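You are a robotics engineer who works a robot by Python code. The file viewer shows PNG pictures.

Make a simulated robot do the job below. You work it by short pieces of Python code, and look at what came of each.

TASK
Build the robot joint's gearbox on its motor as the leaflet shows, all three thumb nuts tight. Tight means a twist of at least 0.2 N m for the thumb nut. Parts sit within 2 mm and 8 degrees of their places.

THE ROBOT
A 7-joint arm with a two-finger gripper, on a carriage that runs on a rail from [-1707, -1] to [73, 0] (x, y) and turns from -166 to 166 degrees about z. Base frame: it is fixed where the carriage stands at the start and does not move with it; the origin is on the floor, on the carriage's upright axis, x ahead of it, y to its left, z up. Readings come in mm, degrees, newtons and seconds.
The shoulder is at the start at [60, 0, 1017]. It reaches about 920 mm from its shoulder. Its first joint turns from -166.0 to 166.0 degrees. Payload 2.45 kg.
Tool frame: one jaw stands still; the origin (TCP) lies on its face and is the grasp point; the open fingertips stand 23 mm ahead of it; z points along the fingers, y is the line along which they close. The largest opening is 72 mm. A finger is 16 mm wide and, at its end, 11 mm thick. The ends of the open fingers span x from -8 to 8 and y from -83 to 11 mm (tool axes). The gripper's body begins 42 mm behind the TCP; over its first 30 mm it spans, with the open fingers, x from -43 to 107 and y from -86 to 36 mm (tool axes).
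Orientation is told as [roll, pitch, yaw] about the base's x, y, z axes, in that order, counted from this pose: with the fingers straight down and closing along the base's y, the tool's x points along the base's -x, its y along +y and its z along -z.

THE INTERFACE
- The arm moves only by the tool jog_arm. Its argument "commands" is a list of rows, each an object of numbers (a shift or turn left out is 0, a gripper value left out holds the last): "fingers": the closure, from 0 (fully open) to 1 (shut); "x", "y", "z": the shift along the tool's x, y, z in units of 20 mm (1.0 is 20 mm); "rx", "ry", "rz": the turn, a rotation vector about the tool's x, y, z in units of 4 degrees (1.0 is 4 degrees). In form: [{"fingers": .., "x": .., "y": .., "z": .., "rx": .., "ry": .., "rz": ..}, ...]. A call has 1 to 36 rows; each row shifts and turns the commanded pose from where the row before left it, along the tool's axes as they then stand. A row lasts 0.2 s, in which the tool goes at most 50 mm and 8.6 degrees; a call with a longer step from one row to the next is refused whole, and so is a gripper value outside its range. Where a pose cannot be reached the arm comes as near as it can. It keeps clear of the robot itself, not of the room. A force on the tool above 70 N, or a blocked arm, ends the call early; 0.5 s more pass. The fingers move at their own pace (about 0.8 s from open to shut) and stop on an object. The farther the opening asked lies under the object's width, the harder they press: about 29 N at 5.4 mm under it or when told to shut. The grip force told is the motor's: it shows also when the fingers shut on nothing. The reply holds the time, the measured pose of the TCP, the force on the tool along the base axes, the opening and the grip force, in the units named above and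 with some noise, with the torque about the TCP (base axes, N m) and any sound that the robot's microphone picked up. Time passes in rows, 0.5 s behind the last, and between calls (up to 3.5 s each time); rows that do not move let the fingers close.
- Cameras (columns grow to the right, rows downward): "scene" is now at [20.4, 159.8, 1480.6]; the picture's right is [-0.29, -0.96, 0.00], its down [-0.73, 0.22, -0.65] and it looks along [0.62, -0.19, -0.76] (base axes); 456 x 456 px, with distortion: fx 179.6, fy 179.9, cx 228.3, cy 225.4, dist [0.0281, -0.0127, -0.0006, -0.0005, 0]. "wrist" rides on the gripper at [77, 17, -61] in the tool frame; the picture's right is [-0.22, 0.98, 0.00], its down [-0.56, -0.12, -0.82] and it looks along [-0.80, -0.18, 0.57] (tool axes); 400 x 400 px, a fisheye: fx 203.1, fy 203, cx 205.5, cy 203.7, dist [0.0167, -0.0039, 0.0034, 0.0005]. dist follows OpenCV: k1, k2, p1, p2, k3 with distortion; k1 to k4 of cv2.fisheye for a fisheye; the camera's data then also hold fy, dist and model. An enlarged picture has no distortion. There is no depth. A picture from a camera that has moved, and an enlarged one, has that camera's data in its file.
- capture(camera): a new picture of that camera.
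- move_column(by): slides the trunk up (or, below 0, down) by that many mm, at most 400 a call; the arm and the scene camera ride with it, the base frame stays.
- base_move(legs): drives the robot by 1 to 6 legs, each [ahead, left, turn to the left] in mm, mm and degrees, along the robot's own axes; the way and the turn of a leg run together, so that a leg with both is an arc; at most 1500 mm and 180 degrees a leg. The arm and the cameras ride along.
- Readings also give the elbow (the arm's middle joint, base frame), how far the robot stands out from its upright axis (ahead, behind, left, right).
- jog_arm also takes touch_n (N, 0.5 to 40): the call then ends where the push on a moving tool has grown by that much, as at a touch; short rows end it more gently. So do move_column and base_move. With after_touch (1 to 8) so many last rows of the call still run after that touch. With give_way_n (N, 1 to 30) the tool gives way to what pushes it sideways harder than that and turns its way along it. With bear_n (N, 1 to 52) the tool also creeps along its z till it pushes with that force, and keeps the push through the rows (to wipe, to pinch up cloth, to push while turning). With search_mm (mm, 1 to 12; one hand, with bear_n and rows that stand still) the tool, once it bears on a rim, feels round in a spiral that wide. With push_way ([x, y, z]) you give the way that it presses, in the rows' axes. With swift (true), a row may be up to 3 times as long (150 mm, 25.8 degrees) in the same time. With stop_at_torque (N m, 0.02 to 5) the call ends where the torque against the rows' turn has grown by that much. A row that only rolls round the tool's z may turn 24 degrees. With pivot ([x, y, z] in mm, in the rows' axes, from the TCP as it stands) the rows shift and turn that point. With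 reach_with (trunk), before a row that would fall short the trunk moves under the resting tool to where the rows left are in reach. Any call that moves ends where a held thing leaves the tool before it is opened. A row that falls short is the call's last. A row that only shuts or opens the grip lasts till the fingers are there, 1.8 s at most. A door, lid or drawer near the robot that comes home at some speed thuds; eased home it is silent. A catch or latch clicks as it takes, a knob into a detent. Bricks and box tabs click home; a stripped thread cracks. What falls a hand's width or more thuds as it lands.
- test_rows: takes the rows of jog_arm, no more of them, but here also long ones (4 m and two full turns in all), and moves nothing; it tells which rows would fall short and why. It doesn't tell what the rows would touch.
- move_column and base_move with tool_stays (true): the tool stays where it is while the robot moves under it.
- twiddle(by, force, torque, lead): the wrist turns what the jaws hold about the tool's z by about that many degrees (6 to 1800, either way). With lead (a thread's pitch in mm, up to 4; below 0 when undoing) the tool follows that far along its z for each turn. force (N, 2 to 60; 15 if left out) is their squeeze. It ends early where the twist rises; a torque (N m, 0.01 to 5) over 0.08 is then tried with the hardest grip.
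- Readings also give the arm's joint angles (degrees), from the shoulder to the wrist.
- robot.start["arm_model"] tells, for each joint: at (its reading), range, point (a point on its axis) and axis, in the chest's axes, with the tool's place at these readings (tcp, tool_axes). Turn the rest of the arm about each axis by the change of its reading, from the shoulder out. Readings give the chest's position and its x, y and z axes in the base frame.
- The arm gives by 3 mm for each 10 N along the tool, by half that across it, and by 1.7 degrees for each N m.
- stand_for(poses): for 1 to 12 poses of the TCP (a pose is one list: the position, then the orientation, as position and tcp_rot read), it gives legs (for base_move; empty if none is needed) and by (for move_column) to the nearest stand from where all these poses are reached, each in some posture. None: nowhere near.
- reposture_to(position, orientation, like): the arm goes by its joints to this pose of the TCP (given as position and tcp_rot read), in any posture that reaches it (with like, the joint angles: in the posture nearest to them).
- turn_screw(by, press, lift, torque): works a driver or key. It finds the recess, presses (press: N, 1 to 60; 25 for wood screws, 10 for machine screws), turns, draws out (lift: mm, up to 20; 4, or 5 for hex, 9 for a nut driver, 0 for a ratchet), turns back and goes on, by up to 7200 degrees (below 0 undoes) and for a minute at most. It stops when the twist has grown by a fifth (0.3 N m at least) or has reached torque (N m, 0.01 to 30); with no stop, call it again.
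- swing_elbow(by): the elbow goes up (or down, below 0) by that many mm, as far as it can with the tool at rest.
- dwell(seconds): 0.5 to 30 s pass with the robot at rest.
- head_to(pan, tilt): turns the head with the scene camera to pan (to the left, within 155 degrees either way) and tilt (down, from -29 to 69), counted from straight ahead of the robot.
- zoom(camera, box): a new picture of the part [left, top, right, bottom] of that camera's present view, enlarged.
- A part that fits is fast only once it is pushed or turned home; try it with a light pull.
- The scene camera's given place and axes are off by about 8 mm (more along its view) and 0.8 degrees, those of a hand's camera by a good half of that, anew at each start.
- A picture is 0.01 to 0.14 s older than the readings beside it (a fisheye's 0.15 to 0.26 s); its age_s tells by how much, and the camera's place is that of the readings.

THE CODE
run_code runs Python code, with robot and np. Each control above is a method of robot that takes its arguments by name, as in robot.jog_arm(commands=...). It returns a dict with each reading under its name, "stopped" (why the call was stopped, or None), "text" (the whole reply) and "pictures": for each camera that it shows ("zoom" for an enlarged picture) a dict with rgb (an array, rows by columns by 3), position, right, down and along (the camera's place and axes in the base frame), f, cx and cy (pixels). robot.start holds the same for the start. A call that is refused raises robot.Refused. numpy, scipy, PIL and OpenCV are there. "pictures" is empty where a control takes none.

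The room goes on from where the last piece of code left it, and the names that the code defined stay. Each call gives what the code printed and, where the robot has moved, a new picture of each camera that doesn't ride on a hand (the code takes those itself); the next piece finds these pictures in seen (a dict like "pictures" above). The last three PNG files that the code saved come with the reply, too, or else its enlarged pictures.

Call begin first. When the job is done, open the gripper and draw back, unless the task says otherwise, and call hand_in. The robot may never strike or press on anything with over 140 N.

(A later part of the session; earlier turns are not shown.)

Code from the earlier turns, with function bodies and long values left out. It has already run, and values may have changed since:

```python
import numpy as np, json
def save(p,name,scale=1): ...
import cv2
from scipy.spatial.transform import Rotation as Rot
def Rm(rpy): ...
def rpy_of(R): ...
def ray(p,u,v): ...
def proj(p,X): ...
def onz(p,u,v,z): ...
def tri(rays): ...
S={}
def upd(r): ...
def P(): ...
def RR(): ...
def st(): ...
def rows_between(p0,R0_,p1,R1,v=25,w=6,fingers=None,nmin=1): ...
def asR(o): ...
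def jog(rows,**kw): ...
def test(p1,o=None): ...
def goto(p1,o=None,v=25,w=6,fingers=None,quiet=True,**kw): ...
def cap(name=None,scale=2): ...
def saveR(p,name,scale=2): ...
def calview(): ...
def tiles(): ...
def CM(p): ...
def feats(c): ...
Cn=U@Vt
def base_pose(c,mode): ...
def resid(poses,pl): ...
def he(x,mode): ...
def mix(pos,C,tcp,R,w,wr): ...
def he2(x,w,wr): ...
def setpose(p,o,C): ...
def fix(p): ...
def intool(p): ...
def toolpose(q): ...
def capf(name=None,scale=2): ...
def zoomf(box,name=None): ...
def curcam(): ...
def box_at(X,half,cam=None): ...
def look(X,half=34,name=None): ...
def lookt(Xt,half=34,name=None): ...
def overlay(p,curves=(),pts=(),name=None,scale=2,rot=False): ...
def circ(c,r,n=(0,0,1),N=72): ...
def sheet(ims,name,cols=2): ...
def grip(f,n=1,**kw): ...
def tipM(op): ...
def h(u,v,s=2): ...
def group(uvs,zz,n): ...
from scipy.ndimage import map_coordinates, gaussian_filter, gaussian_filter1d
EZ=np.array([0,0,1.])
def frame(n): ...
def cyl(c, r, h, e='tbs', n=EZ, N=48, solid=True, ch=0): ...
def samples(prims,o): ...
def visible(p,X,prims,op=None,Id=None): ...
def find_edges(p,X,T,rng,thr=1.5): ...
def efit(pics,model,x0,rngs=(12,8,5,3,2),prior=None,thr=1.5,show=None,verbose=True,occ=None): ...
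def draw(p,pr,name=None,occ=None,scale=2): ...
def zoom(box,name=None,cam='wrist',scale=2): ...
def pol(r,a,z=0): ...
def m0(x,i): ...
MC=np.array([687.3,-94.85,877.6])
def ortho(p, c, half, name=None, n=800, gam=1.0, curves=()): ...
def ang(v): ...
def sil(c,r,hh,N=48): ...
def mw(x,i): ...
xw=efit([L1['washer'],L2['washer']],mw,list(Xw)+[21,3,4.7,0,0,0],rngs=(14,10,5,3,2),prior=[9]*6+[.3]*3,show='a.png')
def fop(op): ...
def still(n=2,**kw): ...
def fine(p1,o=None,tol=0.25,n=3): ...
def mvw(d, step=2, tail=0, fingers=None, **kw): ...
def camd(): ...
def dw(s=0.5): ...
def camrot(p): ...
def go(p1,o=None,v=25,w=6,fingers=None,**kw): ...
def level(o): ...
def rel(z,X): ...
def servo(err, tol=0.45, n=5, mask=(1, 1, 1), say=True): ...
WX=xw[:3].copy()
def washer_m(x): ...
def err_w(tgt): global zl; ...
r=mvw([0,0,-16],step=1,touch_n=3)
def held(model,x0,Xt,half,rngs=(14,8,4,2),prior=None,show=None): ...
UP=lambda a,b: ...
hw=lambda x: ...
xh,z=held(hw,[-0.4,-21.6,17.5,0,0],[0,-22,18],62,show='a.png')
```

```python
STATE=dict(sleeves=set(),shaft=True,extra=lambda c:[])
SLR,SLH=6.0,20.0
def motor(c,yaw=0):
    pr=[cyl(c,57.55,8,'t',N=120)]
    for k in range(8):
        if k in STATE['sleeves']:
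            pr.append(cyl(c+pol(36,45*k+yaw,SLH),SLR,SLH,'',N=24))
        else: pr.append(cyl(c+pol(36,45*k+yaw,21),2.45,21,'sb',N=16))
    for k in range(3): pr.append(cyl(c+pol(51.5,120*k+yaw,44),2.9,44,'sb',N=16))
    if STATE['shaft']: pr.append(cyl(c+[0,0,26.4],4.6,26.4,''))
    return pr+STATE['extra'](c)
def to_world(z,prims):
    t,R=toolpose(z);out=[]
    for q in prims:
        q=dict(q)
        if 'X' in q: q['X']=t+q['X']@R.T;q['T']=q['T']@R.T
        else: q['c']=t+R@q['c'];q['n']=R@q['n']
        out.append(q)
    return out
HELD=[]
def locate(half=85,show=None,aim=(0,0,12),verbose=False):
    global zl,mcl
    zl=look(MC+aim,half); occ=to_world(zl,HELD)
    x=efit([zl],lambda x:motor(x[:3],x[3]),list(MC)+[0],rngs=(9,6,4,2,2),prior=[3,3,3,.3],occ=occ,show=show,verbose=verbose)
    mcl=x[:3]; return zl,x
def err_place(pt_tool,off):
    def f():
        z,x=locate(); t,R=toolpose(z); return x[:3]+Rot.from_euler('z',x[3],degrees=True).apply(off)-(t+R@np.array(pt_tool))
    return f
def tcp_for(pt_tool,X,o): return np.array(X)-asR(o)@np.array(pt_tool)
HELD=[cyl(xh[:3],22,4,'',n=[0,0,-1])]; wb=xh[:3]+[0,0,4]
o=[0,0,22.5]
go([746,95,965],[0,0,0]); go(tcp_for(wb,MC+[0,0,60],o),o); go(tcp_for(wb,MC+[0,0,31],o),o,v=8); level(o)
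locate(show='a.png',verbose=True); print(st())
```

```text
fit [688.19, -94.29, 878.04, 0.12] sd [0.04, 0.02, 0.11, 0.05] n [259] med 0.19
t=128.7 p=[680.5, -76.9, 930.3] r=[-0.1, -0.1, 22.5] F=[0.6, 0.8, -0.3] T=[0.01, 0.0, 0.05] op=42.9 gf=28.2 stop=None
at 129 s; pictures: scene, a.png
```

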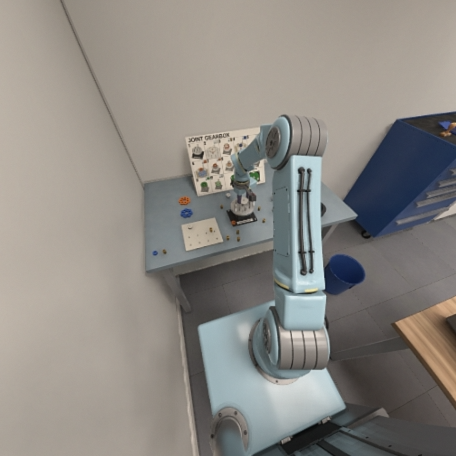

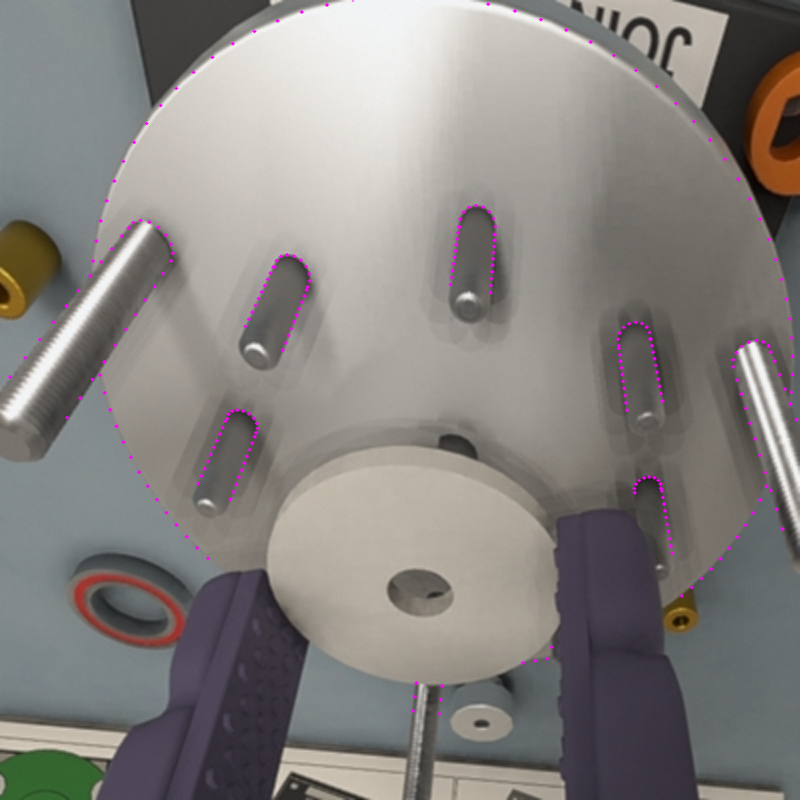

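```python
servo(err_place(wb,[0,0,28.5]),tol=0.4)
r=mvw([0,0,-10],step=1,touch_n=4); print(r['stopped']); dw(); print(st())
print(err_place(wb,[0,0,0])()); draw(zl,motor(mcl),'a.png',occ=to_world(zl,HELD));
```

```text
err [-0.24  2.62 -1.95]
  err [0.14 0.38 0.15]
  err [-0.16 -0.53  0.09]
  err [-0.16 -0.54  0.08]
  err [0.17 0.37 0.08]
  err [0.16 0.36 0.09]
None
t=135.9 p=[680.0, -76.3, 918.8] r=[-0.1, -0.1, 22.5] F=[-0.9, 0.8, 0.2] T=[-0.04, -0.01, 0.05] op=42.9 gf=28.9 stop=None
[  0.35   0.26 -19.  ]
at 136 s; pictures: scene, a.png
```

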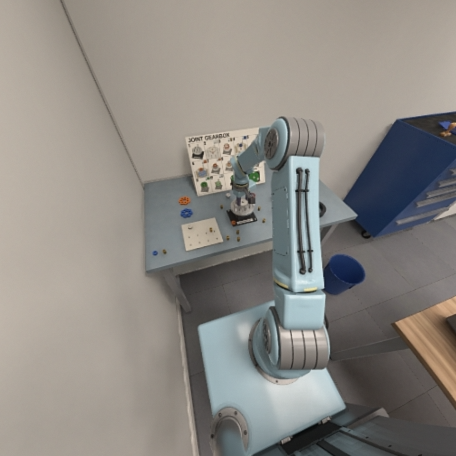

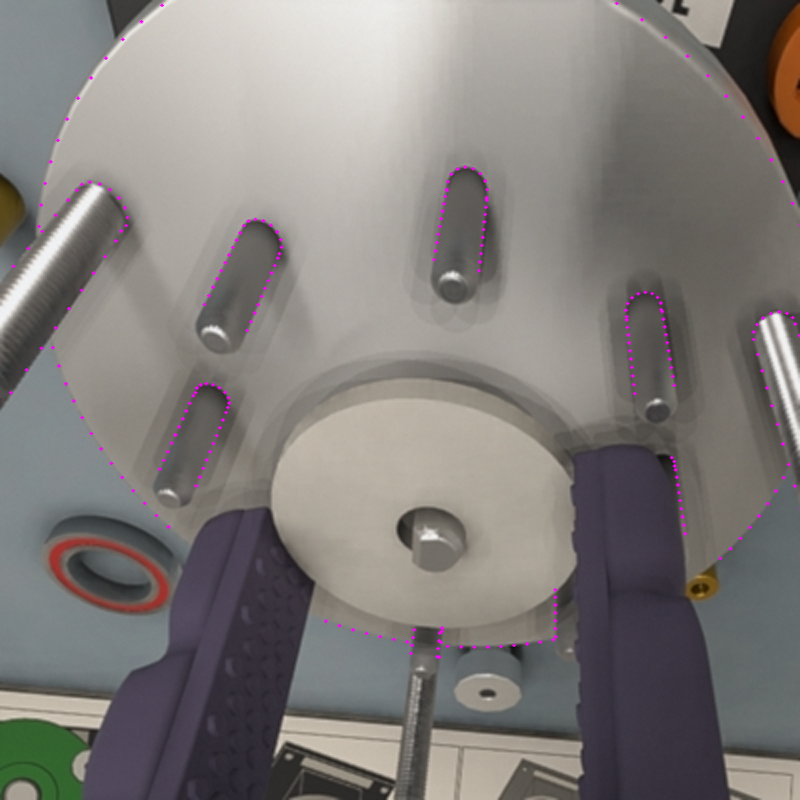

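```python
r=mvw([0,0,-23],step=1,touch_n=5); print(r['stopped']); dw(); print(st())
e=err_place(wb,[0,0,0])(); print(e)
def mvt(d,**kw): return mvw(RR()@np.array(d,float),**kw)
if abs(e[2])<1.2:
    grip(fop(48),2); mvt([0,1.2,-0.6]); mvw([0,0,60],step=6); dw(); HELD=[]
    locate(show='a.png',verbose=True); x=efit([zl],washer_m,mcl+[0,0,4],rngs=(8,4,2)); print(x-mcl)
print(st())
```

```text
stopped in row 23: the force on the tool changed by as much as was asked; the commanded pose now lies on the row's line, as far along as the tool got
t=141.5 p=[679.7, -75.4, 899.1] r=[-0.1, -0.1, 22.4] F=[-0.1, 0.7, 0.4] T=[0.03, 0.0, 0.03] op=42.9 gf=28.5 stop=None
[ 0.12 -0.14 -0.02]
fit [688.64, -94.02, 877.87, 0.03] sd [0.04, 0.03, 0.13, 0.06] n [387] med 0.21
fit [688.88, -94.53, 881.69] sd [0.13, 0.05, 0.25] n [109] med 0.06
[ 0.24 -0.51  3.82]
t=145.7 p=[680.5, -73.1, 959.4] r=[-0.1, -0.1, 22.5] F=[-0.4, -0.2, 1.1] T=[-0.01, -0.01, 0.02] op=47.4 gf=0.1 stop=None
at 146 s; pictures: scene, a.png
```

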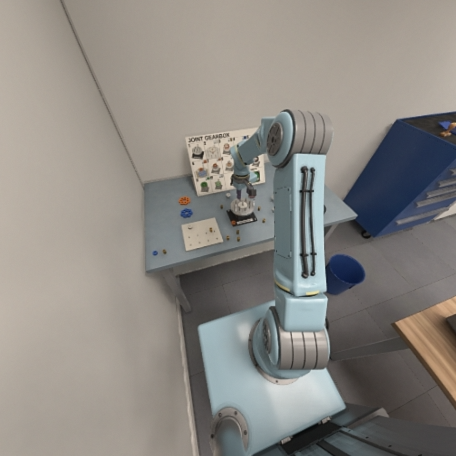

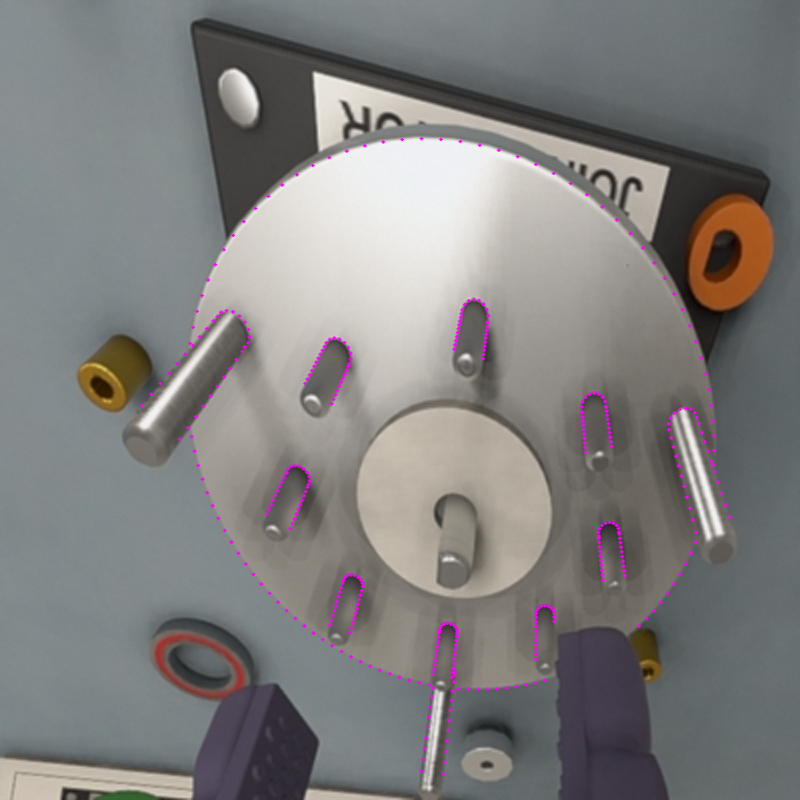

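```python
STATE['extra']=lambda c:[cyl(c+[0.2,-0.4,4],22,4,'')]
go([600,50,1050],[0,0,0],fingers=fop(22)); print(test([480,200,1150],[0,-40,0])); go([480,200,1150],[0,-40,0]); print(st())
sc=robot.capture(camera='scene')['pictures']['scene']
def boxcurves(x0,x1,y0,y1,z0,z1,t,R):
    c=[[x0,y0,z0],[x1,y0,z0],[x1,y1,z0],[x0,y1,z0],[x0,y0,z0],[x0,y0,z1],[x1,y0,z1],[x1,y0,z0],[x1,y0,z1],[x1,y1,z1],[x1,y1,z0],[x1,y1,z1],[x0,y1,z1],[x0,y1,z0],[x0,y1,z1],[x0,y0,z1]]
    return t+np.array(c)@R.T
def handpic(half=45):
    u,v=proj(sc,P()+RR()@[20,-20,-70]); z=zoom([u-half,v-half,u+half,v+half],cam='scene')
    return overlay(z,[boxcurves(-43,107,-86,36,-42,-72,P(),RR()),boxcurves(-8,8,0,11,23,-42,P(),RR())],scale=1.5)
ims=[handpic()]
go([480,200,1150],Rm([0,-40,0])@Rot.from_euler('z',90,degrees=True).as_matrix()); ims.append(handpic())
go([480,200,1150],Rm([0,-40,0])@Rot.from_euler('z',170,degrees=True).as_matrix()); ims.append(handpic()); print(st(),S['joint angles'])
sheet(ims,'a.png',3)
```

```text
every row is in reach
t=150.7 p=[480.6, 199.0, 1149.8] r=[0.3, -40.0, -0.1] F=[-0.3, -0.2, 0.2] T=[-0.01, 0.01, 0.02] op=21.4 gf=0.0 stop=None
t=158.1 p=[478.9, 199.8, 1149.4] r=[22.8, 33.8, -143.3] F=[1.1, -1.1, -0.2] T=[0.03, 0.01, 0.01] op=21.4 gf=0.1 stop=None [46.0, -19.6, 71.0, 125.4, -8.6, 29.3, 173.6]
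at 158 s; pictures: scene
```

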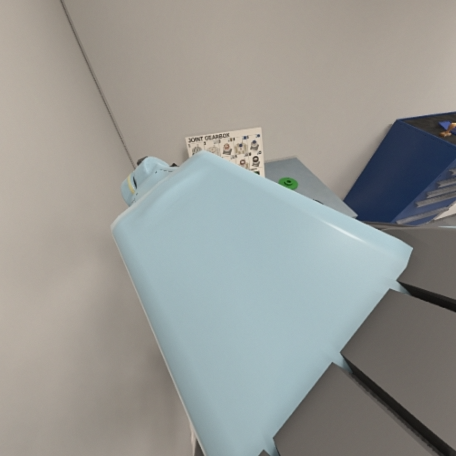

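```python
print(S['elbow'],S['stands out'])
go([480,200,1150],Rm([0,-40,0])@Rot.from_euler('z',80,degrees=True).as_matrix()); print(st(),S['joint angles'],S['elbow'])
go([520,100,1100],[0,-10,0]); print(st(),S['joint angles'],S['elbow'])
sheet(ims,'hand.png',3)
```

```text
[70.6, 114.0, 1403.6] [442.0, 1987.0, 279.0, 219.0]
t=161.4 p=[479.0, 199.6, 1149.3] r=[39.8, -6.3, -82.3] F=[0.3, -0.6, 0.0] T=[-0.01, -0.01, -0.03] op=21.4 gf=0.0 stop=None [36.1, -12.6, 66.8, 125.5, -29.2, 30.8, 122.4] [93.5, 71.5, 1418.7]
t=165.3 p=[519.8, 100.6, 1101.4] r=[0.3, -10.1, -0.1] F=[-0.6, -0.4, -0.8] T=[0.01, -0.03, 0.01] op=21.4 gf=0.1 stop=None [19.8, 6.8, 38.5, 116.5, -24.9, 57.1, 8.8] [212.6, -7.4, 1415.2]
at 165 s; pictures: scene
```

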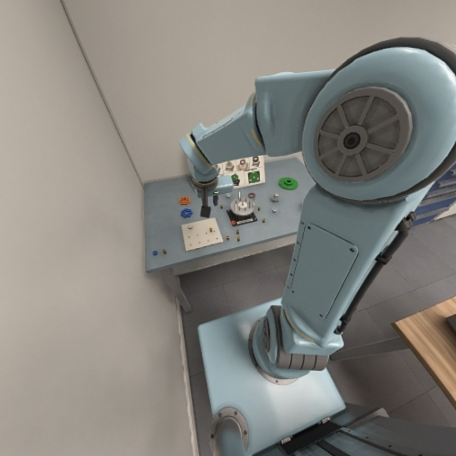

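```python
sc=robot.capture(camera='scene')['pictures']['scene']
ims.append(handpic(35))
sheet([cv2.resize(i,(560,560),interpolation=cv2.INTER_AREA) for i in ims],'a.png',2)
```

```text
at 165 s; pictures: a.png
```

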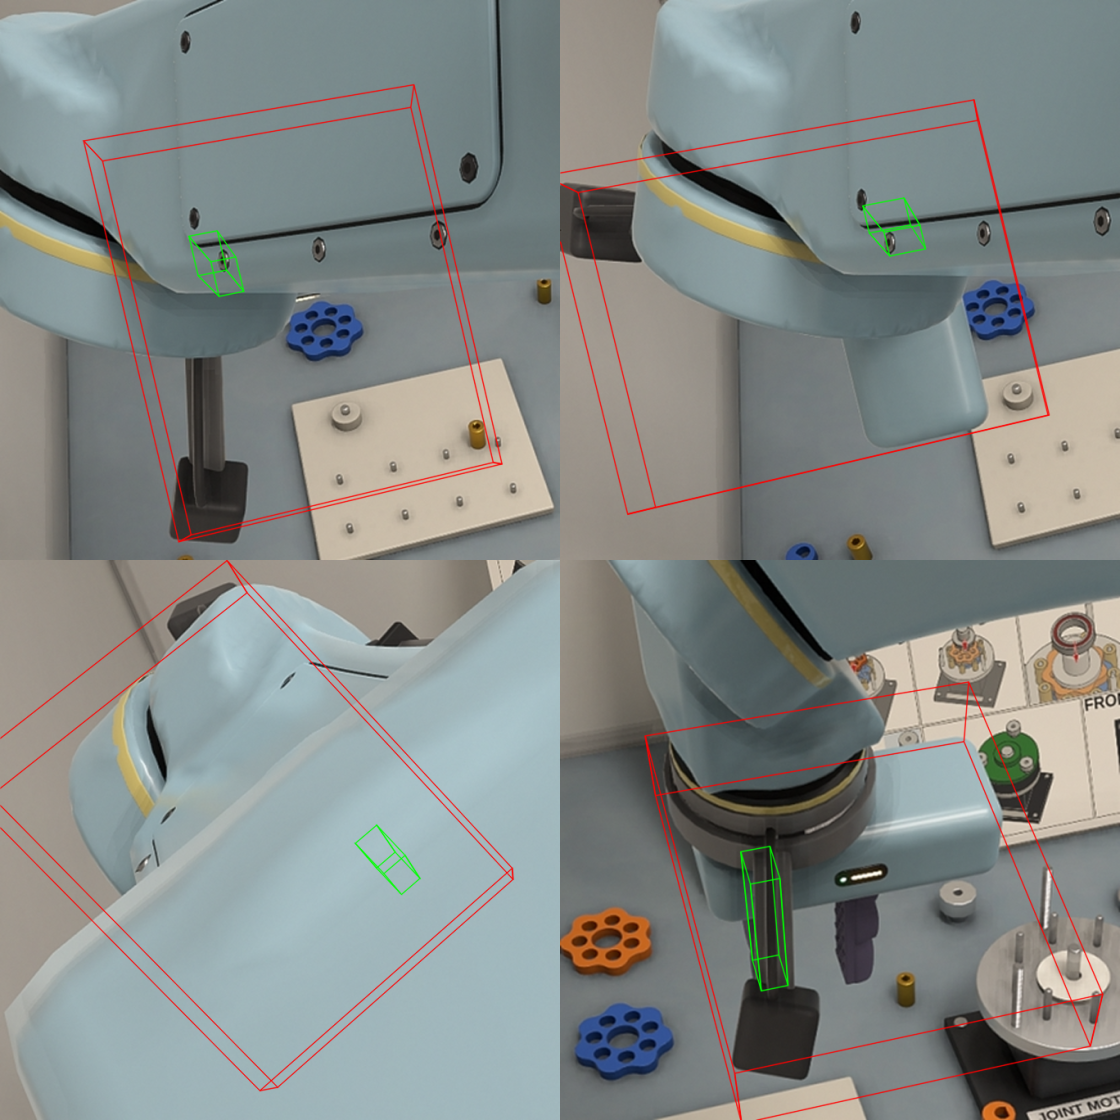

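```python
TZ=803.0
def brass(p,zc=TZ+10,minpix=12):
    hsv=cv2.cvtColor(p['rgb'],cv2.COLOR_RGB2HSV);m=((hsv[...,0]>=17)&(hsv[...,0]<=30)&(hsv[...,1]>140)&(hsv[...,2]>40)).astype(np.uint8)
    n,lab,stt,cen=cv2.connectedComponentsWithStats(cv2.morphologyEx(m,cv2.MORPH_CLOSE,np.ones((3,3))))
    return [onz(p,*cen[i],zc) for i in range(1,n) if stt[i,4]>=minpix]
go([545,10,900],[0,0,0]); f1=capf('b.png'); B=brass(f1); print(np.array(B))
c0=min(B,key=lambda X:np.linalg.norm(X[:2]-[582,-40]))
s1=look(c0,22)
go([565,-30,880],[0,0,60]); s2=look(c0,22)
def slm(x,i):
    c=x[:3]+(x[6:9]*(1 if i else -1)); return [cyl(c,x[3],x[4],'tbs',N=48),cyl(c,x[5],0,'h',N=32)]
sheet([draw(s,slm(np.r_[c0[:2],TZ+20,6,20,2.8,0,0,0],0)) for s in(s1,s2)],'a.png')
```

```text
[[  549.92   -29.87   813.  ]
 [  571.17    15.59   813.  ]
 [  585.28   -37.61   813.  ]
 [  641.58    82.51   813.  ]
 [  617.7   -187.43   813.  ]
 [  702.46  -197.45   813.  ]
 [-4586.9   4610.6    813.  ]]
at 171 s; pictures: scene, b.png, a.png
```

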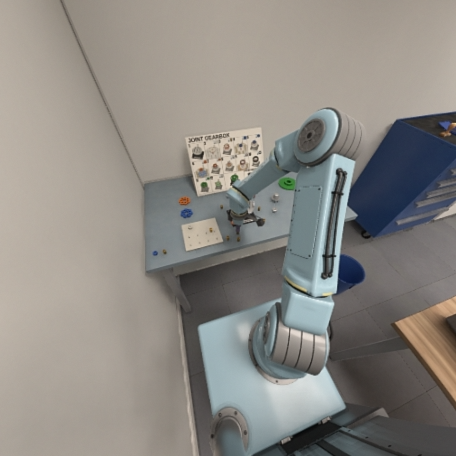

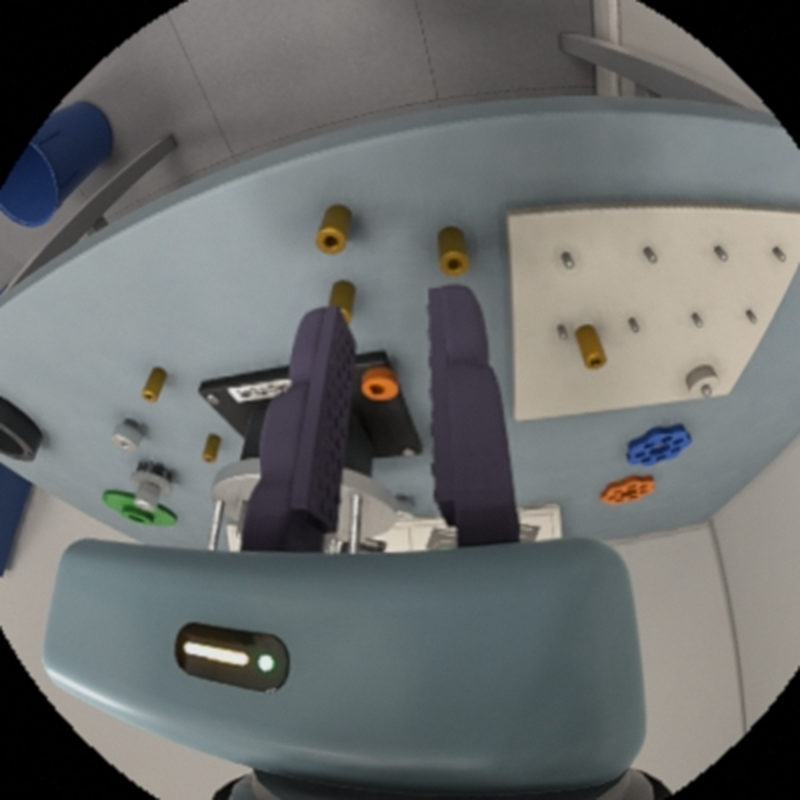

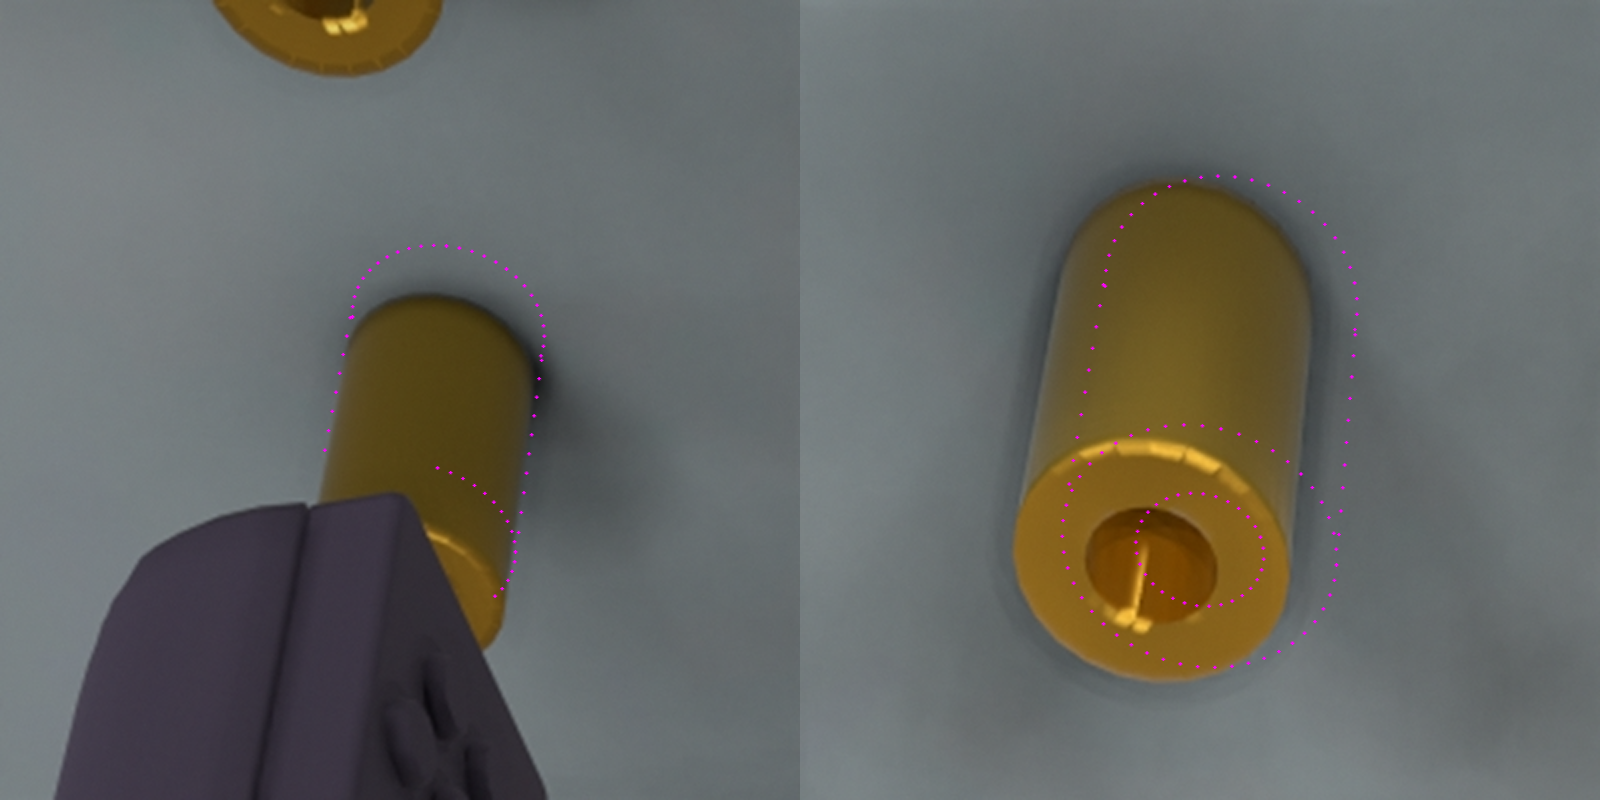

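```python
xs=efit([s1,s2],slm,[588,-37.6,TZ+21,6,21,2.8,0,0,0],rngs=(25,16,10,5,3,2),prior=[9]*3+[.2,3,.3]+[.3]*3,show='a.png')
def boxpts(x0,x1,y0,y1,z0,z1,d):
    g=np.stack(np.meshgrid(*[np.linspace(a,b,max(2,int(np.ceil((b-a)/d))+1)) for a,b in((x0,x1),(y0,y1),(z0,z1))],indexing='ij'),-1).reshape(-1,3)
    m=(g[:,0]==x0)|(g[:,0]==x1)|(g[:,1]==y0)|(g[:,1]==y1)|(g[:,2]==z0)|(g[:,2]==z1); return g[m]
BODY=np.r_[boxpts(-25,25,-87,30,-95,-42,5),boxpts(55,110,-8,38,-100,-42,6),boxpts(25,60,0,30,-100,-55,6),np.concatenate([circ([0,0,z],r,N=40) for z,r in[(-60,44),(-70,44),(-80,44),(-90,46),(-100,48),(-120,52),(-140,55),(-160,58),(-180,60)]])]
def fingpts(op):
    F=np.r_[boxpts(-8.8,8.2,0,11.5,16,20.2,2),boxpts(-8.8,8.2,0,13.2,0,16,2),boxpts(-10,10,0,16.5,-42,0,3)]
    return np.r_[F+[0,0.6,0],F*[1,-1,1]+[0,0.6-op,0]]
def sd_cyl(Q,c,r,z0,z1):
    a=np.hypot(Q[:,0]-c[0],Q[:,1]-c[1])-r;b=np.maximum(z0-Q[:,2],Q[:,2]-z1)
    return np.hypot(np.maximum(a,0),np.maximum(b,0))+np.minimum(np.maximum(a,b),0)
def sd_box(Q,lo,hi):
    d=np.maximum(np.array(lo)-Q,Q-np.array(hi)); return np.linalg.norm(np.maximum(d,0),axis=1)+np.minimum(d.max(1),0)
PARTS={'sl3':([588,-38],6,21),'sl4':([571,15.6],6,21),'sl5':([550,-30],6,21),'slT':([638,82],6,27),'sl7':([618,-187.4],6,21),'sl6':([702.5,-197.5],6,21),'sl2':([774,-14],6,21),'slL':([579,299],6,21),
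'ocam':([647,-38],11,18),'bcam':([586,338],11,9),'nutA':([777,-108],12,19),'nutB':([849,-73],12,19),'nutC':([667,-269],12,19),'bearing':([818,-204],19,8),'hub':([753,-319],25,45),'bdisc':([789.4,173],33,8),'odisc':([888,169],33,8),'ring':([615,-467],58,27),'cover':([860,-460],58,18),'peg':([683,171],12,24)}
def clear(t,R,op,skip=(),sleeves=None,top=None,detail=False):
    out={}
    for nm,Qt in(('f',fingpts(op)),('b',BODY)):
        Q=t+Qt@R.T;d={}
        d['plate']=sd_cyl(Q,MC,57.6,MC[2]-10,MC[2]).min()
        d['motor']=sd_box(Q,MC+[-38,-38,-80],MC+[38,38,-9]).min()
        for k in range(3): d['stud%d'%k]=sd_cyl(Q,MC+pol(51.5,120*k),3,MC[2],MC[2]+46).min()
        for k in range(8):
            d['pin%d'%k]=sd_cyl(Q,MC+pol(36,45*k),2.5,MC[2],MC[2]+22.7).min()
            if k in(STATE['sleeves'] if sleeves is None else sleeves): d['sleeve%d'%k]=sd_cyl(Q,MC+pol(36,45*k),6,MC[2],MC[2]+21).min()
        d['shaft']=sd_cyl(Q,MC,4.6,MC[2],MC[2]+26.5).min()
        for k,(c,r,hh) in PARTS.items(): d[k]=sd_cyl(Q,c,r,TZ,TZ+hh).min()
        d['leaflet']=np.maximum((903+0.577*(Q[:,2]-808)-Q[:,0])*0.866,np.maximum(Q[:,1]-100,-335-Q[:,1])).min()
        d['wall']=385-Q[:,1].max()
        if nm=='b': d['table']=Q[:,2].min()-TZ
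        for k in skip: d.pop(k,None)
        k=min(d,key=d.get);out[nm]=(round(float(d[k]),1),k)
    return out
placed=set()
for k in(0,3,5,1,7,4,2,6):
    res=[]
    for yaw in range(-100,101,10):
        R=Rm([0,0,yaw]);t=tcp_for([-0.4,-5,31],MC+pol(36,45*k),R)
        c=clear(t,R,16,skip=('pin%d'%k,'plate'),sleeves=placed);res.append((yaw,c['f'][0]))
    print(k,[a for a in res if a[1]>3]); placed.add(k)
```

```text
fit [587.38, -39.37, 824.13, 5.93, 20.28, 2.81, -1.17, -0.03, 1.01] sd [0.72, 0.13, 1.01, 0.05, 0.18, 0.03, 0.28, 0.42, 0.35] n [49, 122] med 0.29
0 [(10, 3.7), (20, 4.1)]
3 [(-100, 5.1), (-90, 4.4), (-80, 5.6), (-70, 4.7), (-60, 3.4), (60, 4.0), (70, 5.3), (80, 3.9)]
5 [(-100, 5.6), (-90, 4.5), (-80, 5.3), (-70, 6.0), (-60, 3.9), (100, 3.7)]
1 [(-80, 3.7), (-70, 5.7), (-60, 5.6), (-50, 6.3), (-40, 6.3), (-30, 5.6), (-20, 4.2), (70, 4.8), (80, 5.6), (90, 4.5), (100, 5.3)]
7 [(-100, 3.9), (20, 4.3), (30, 7.5), (40, 10.0), (50, 10.2), (60, 9.2), (70, 7.6), (80, 5.1), (90, 4.4), (100, 5.6)]
4 [(-100, 8.8), (-90, 10.4), (-80, 8.6), (-70, 5.7), (70, 5.3), (80, 6.0), (90, 6.4), (100, 6.1)]
2 [(-20, 5.3), (-10, 6.0), (0, 6.4), (10, 6.1), (20, 5.2)]
6 [(-20, 5.9), (-10, 8.8), (0, 10.4), (10, 8.6), (20, 5.7)]
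at 171 s; pictures: a.png
```

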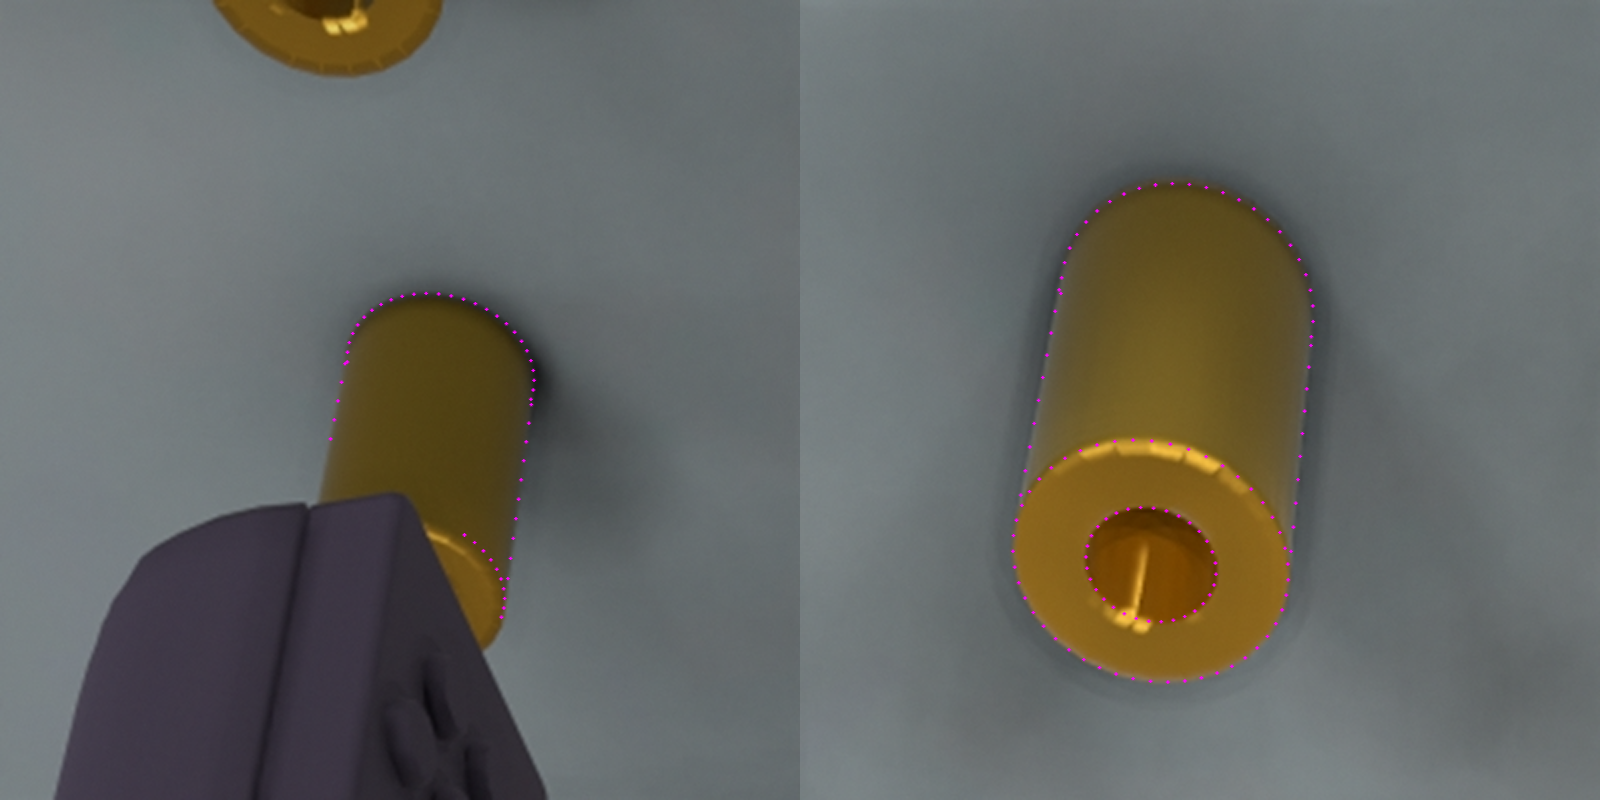

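```python
SR,SH,SB=5.95,20.5,2.82
for nm in('sl3','sl4','sl5','slT','sl7','sl6','sl2','slL'):
    c,r_,hh=PARTS[nm];res=[]
    for yaw in range(-120,121,15):
        R=Rm([0,0,yaw]);t=tcp_for([-0.4,-6.5,8],list(c)+[TZ+hh],R);cl=clear(t,R,20,skip=(nm,))
        res.append((yaw,int(min(cl['f'][0],cl['b'][0]))))
    print(nm,[a for a in res if a[1]>4])
def sleeve_m(x,n=EZ): return [cyl(x[:3],SR,SH,'tbs',N=48,n=n),cyl(x[:3],SB,0,'h',N=32,n=n)]
def bmask(p):
    hsv=cv2.cvtColor(p['rgb'],cv2.COLOR_RGB2HSV);return ((hsv[...,0]>=16)&(hsv[...,0]<=32)&(hsv[...,1]>120)&(hsv[...,2]>30))
def coarse(p,model,x0,mask,span=6,step=1.0,axes=None):
    # slide the model's outline over a colour mask
    edge=cv2.Canny(cv2.morphologyEx(mask.astype(np.uint8)*255,cv2.MORPH_CLOSE,np.ones((5,5))),50,150);dt=np.minimum(cv2.distanceTransform(255-edge,cv2.DIST_L2,3),15)
    pr=model(x0);X,T,Id=samples(pr,p['position']);X=X[visible(p,X,pr,Id=Id)];best=(1e9,None)
    a1,a2=axes if axes is not None else (np.array([1.,0,0]),np.array([0,1.,0]))
    for a in np.arange(-span,span+.01,step):
        for b in np.arange(-span,span+.01,step):
            d=a*a1+b*a2;uv=proj(p,X+d);s=map_coordinates(dt,[uv[:,1],uv[:,0]],order=1,cval=15).mean()
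            if s<best[0]: best=(s,d)
    x=np.array(x0,float);x[:3]+=best[1];return x
def find_sleeve(X0,half=32,span=6):
    global zl
    zl=look(np.array(X0)-[0,0,8],half);x0=coarse(zl,sleeve_m,X0,bmask(zl),span)
    return efit([zl],sleeve_m,x0,rngs=(10,6,3,2),prior=[5,5,1.5],verbose=False)
hsl=lambda x:sleeve_m(x,UP(x[3],x[4]))
def pick_sleeve(nm,yaw,via=960):
    global xh,HELD,zh
    c,_,hh=PARTS[nm];X=np.array(list(c)+[TZ+hh]);o=[0,0,yaw]
    t=tcp_for([-0.4,-7.5,38],X,o)
    if P()[2]<via-5: go([P()[0],P()[1],via])
    go([t[0],t[1],via],o,fingers=fop(22));go(t,o,v=15);level(o)
    X=find_sleeve(X,40,9);print(nm,X);zs=zl;Xs=X
    def f(tgt):
        def g():
            x=find_sleeve(X,32,3);t,R=toolpose(zl);return x-(t+R@np.array(tgt))
        return g
    go(tcp_for([-0.4,-7.5,25],X,o),o,v=8)
    e=servo(f([-0.4,-7.5,25]),tol=0.7,n=3)
    if np.linalg.norm(e[:2])>1.2: draw(zl,sleeve_m(X),'a.png');raise RuntimeError('not lined up')
    r=mvw([0,0,-17+e[2]],step=2,touch_n=3)
    if r['stopped']: raise RuntimeError('touch on the way down '+st())
    dw();e=f([-0.4,-6.2,8])();print('  low',e);mvw(np.clip(e,-2,2));dw()
    grip(1,2);print(st())
    mvw([0,0,30],step=5);dw()
    zh=intool(lookt([0,-5,20],32));xh=efit([zh],hsl,[-0.4,-5.2,8,0,0],rngs=(16,10,5,3,2),prior=[3,1,3,2,1])
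    HELD=[cyl(xh[:3],6,SH,'',n=UP(xh[3],xh[4]))];PARTS.pop(nm)
    sheet([draw(zs,sleeve_m(Xs),scale=1.25),draw(zh,hsl(xh),scale=1.25)],'a.png')
pick_sleeve('sl5',0,via=900)
```

```text
sl3 [(-120, 5), (-105, 6), (-90, 5), (-75, 6), (-60, 11), (-45, 17), (-30, 19), (-15, 20), (0, 17)]
sl4 [(-120, 28), (-105, 33), (-90, 31), (-75, 24), (-60, 18), (-45, 15), (-30, 16), (-15, 16), (0, 15), (15, 19), (30, 18), (45, 21), (60, 18), (75, 21), (90, 30), (105, 24)]
sl5 [(-120, 10), (-105, 12), (-90, 11), (-75, 11), (-60, 13), (-45, 18), (-30, 21), (-15, 21), (0, 20), (15, 20), (30, 14), (45, 8), (60, 5), (75, 6), (90, 5), (105, 6), (120, 11)]
slT [(-120, 53), (-105, 53), (-90, 53), (-75, 54), (-60, 56), (-45, 56), (-30, 56), (-15, 46), (0, 41), (15, 45), (30, 41), (45, 45), (60, 56), (75, 46), (90, 24), (105, 15), (120, 10)]
sl7 [(-60, 5), (-45, 9), (-30, 10), (-15, 10), (0, 11), (15, 12), (30, 14), (45, 16), (60, 17), (75, 19), (90, 10)]
sl6 [(0, 8), (15, 9), (60, 5), (75, 13), (90, 14), (105, 14), (120, 14)]
sl2 [(-120, 24), (-105, 18), (120, 18)]
slL [(-15, 9), (0, 8), (15, 7), (30, 9), (45, 13), (60, 17), (75, 20), (90, 20), (105, 16), (120, 10)]
sl5 [547.38 -28.62 824.4 ]
  err [-0.55  0.58  1.76]
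  err [ 0.49  0.23 -0.4 ]
  low [ 0.18 -0.97 -1.15]
t=184.4 p=[547.5, -21.9, 833.3] r=[-0.1, 0.1, -0.2] F=[-0.8, -0.8, -0.2] T=[0.01, 0.01, 0.0] op=10.8 gf=29.1 stop=None
fit [-1.04, -4.88, 8.24, 0.22, -0.24] sd [0.15, 0.04, 0.15, 0.18, 0.12] n [81] med 0.24
at 186 s; pictures: scene, a.png
```

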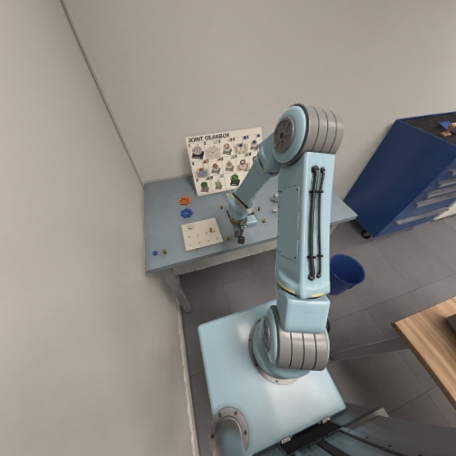

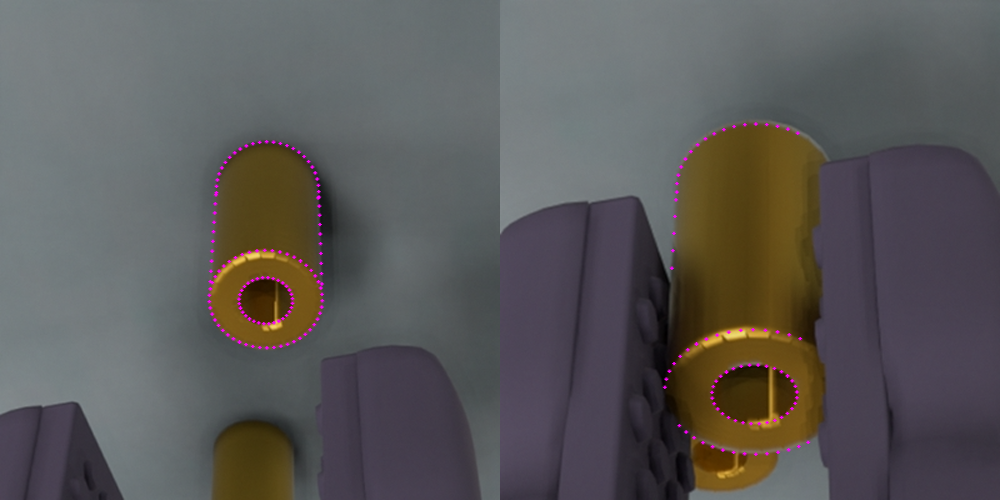

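```python
def sl_bottom(): return xh[:3]-UP(xh[3],xh[4])*SH
def over_pin(k,yaw):
    o=[0,0,yaw];b=sl_bottom();off=pol(36,45*k)
    if P()[2]<965: go([P()[0],P()[1],972])
    go(tcp_for(b,MC+off+[0,0,64],o),o);go(tcp_for(b,MC+off+[0,0,29],o),o,v=8);level(o)
    e=servo(err_place(b,off+[0,0,25]),tol=0.45,n=4);return e
def down_pin(k):
    b=sl_bottom();off=pol(36,45*k)
    r=mvw([0,0,-29],step=1.5,touch_n=5);dw();e=err_place(b,off)();print('seat',e,st());return e
def let_sleeve(k):
    global HELD
    grip(fop(15),2);mvt([0,1.2,0]);mvw([0,0,55],step=6);dw();HELD=[];STATE['sleeves'].add(k)
    locate();x=efit([zl],sleeve_m,mcl+pol(36,45*k,SH),rngs=(4,3,2),prior=[1,1,1],occ=[q for q in motor(mcl) if q['r']<4],verbose=False);print('sleeve',k,x-mcl-pol(36,45*k))
    draw(zl,motor(mcl)+sleeve_m(x),'b.png')
over_pin(0,15); draw(zl,motor(mcl),'a.png',occ=to_world(zl,HELD))
e=down_pin(0); z=look(MC+pol(36,0,10),34,'b.png')
```

```text
err [ 1.3   0.85 -3.44]
  err [ 0.04  0.24 -0.47]
seat [ 0.65  0.15 -0.96] t=198.9 p=[721.0, -90.2, 907.6] r=[-0.1, -0.1, 15.0] F=[0.3, 0.9, 0.1] T=[0.01, 0.01, 0.0] op=10.8 gf=29.1 stop=None
at 199 s; pictures: scene, a.png, b.png
```

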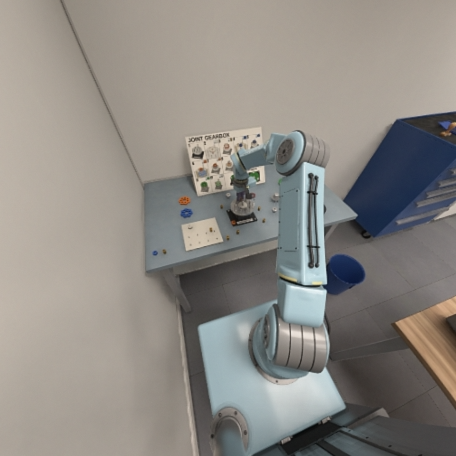

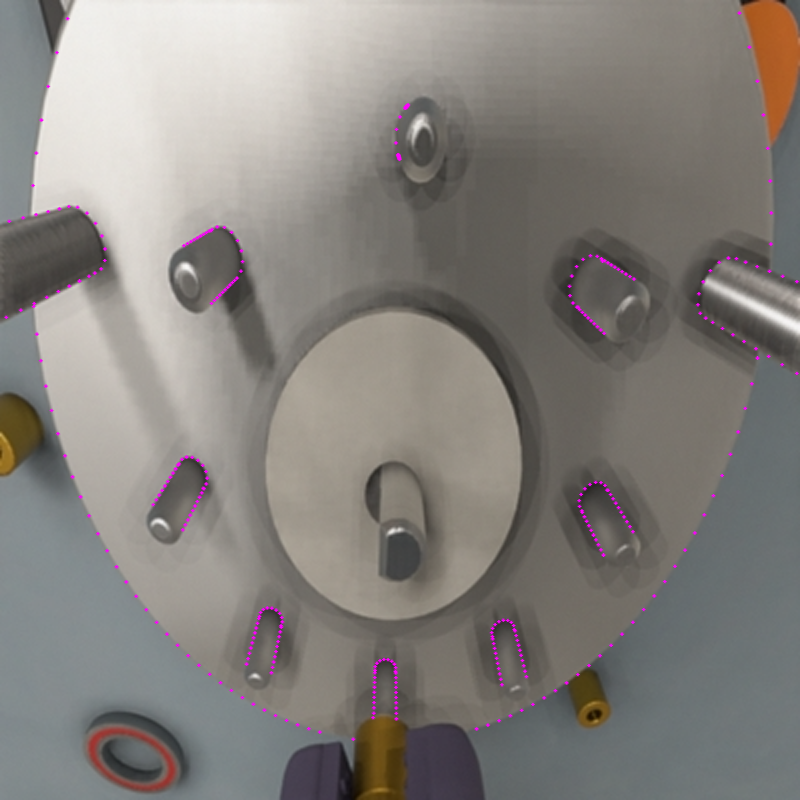

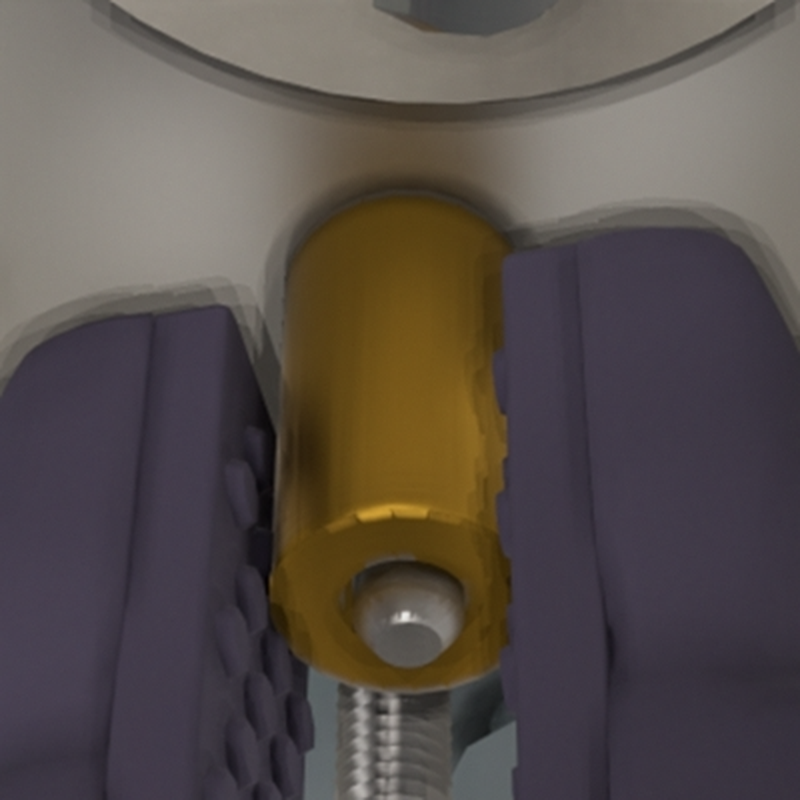

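```python
let_sleeve(0)
pick_sleeve('sl4',0)
over_pin(3,70); e=down_pin(3); z=look(MC+pol(36,135,10),34,'c.png')
```

```text
sleeve 0 [-0.03 -0.43 20.45]
sl4 [569.02  16.5  824.47]
  err [-0.84  1.37  0.47]
  err [ 0.79 -0.72 -1.19]
  err [-0.34  0.65  0.88]
  err [-0.31  0.63  0.83]
  low [ 0.6  -1.38 -1.31]
t=218.1 p=[569.1, 23.5, 832.0] r=[0.3, 0.5, 0.0] F=[0.1, 0.2, -0.6] T=[0.0, 0.02, -0.01] op=10.4 gf=29.2 stop=None
fit [-0.37, -4.83, 7.37, 0.67, -0.22] sd [0.22, 0.05, 0.22, 0.22, 0.11] n [74] med 0.28
  err [-0.07  2.18 -3.53]
  err [-0.25 -0.49 -0.31]
  err [-0.24 -0.47 -0.36]
  err [0.07 0.48 0.8 ]
  err [ 0.01  0.48 -0.26]
seat [ 0.6   0.03 -0.8 ] t=238.6 p=[657.1, -68.2, 906.3] r=[0.2, 0.0, 69.9] F=[0.2, -0.3, 0.0] T=[0.0, 0.01, 0.02] op=10.4 gf=28.5 stop=None
at 239 s; pictures: scene, b.png, a.png, c.png
```

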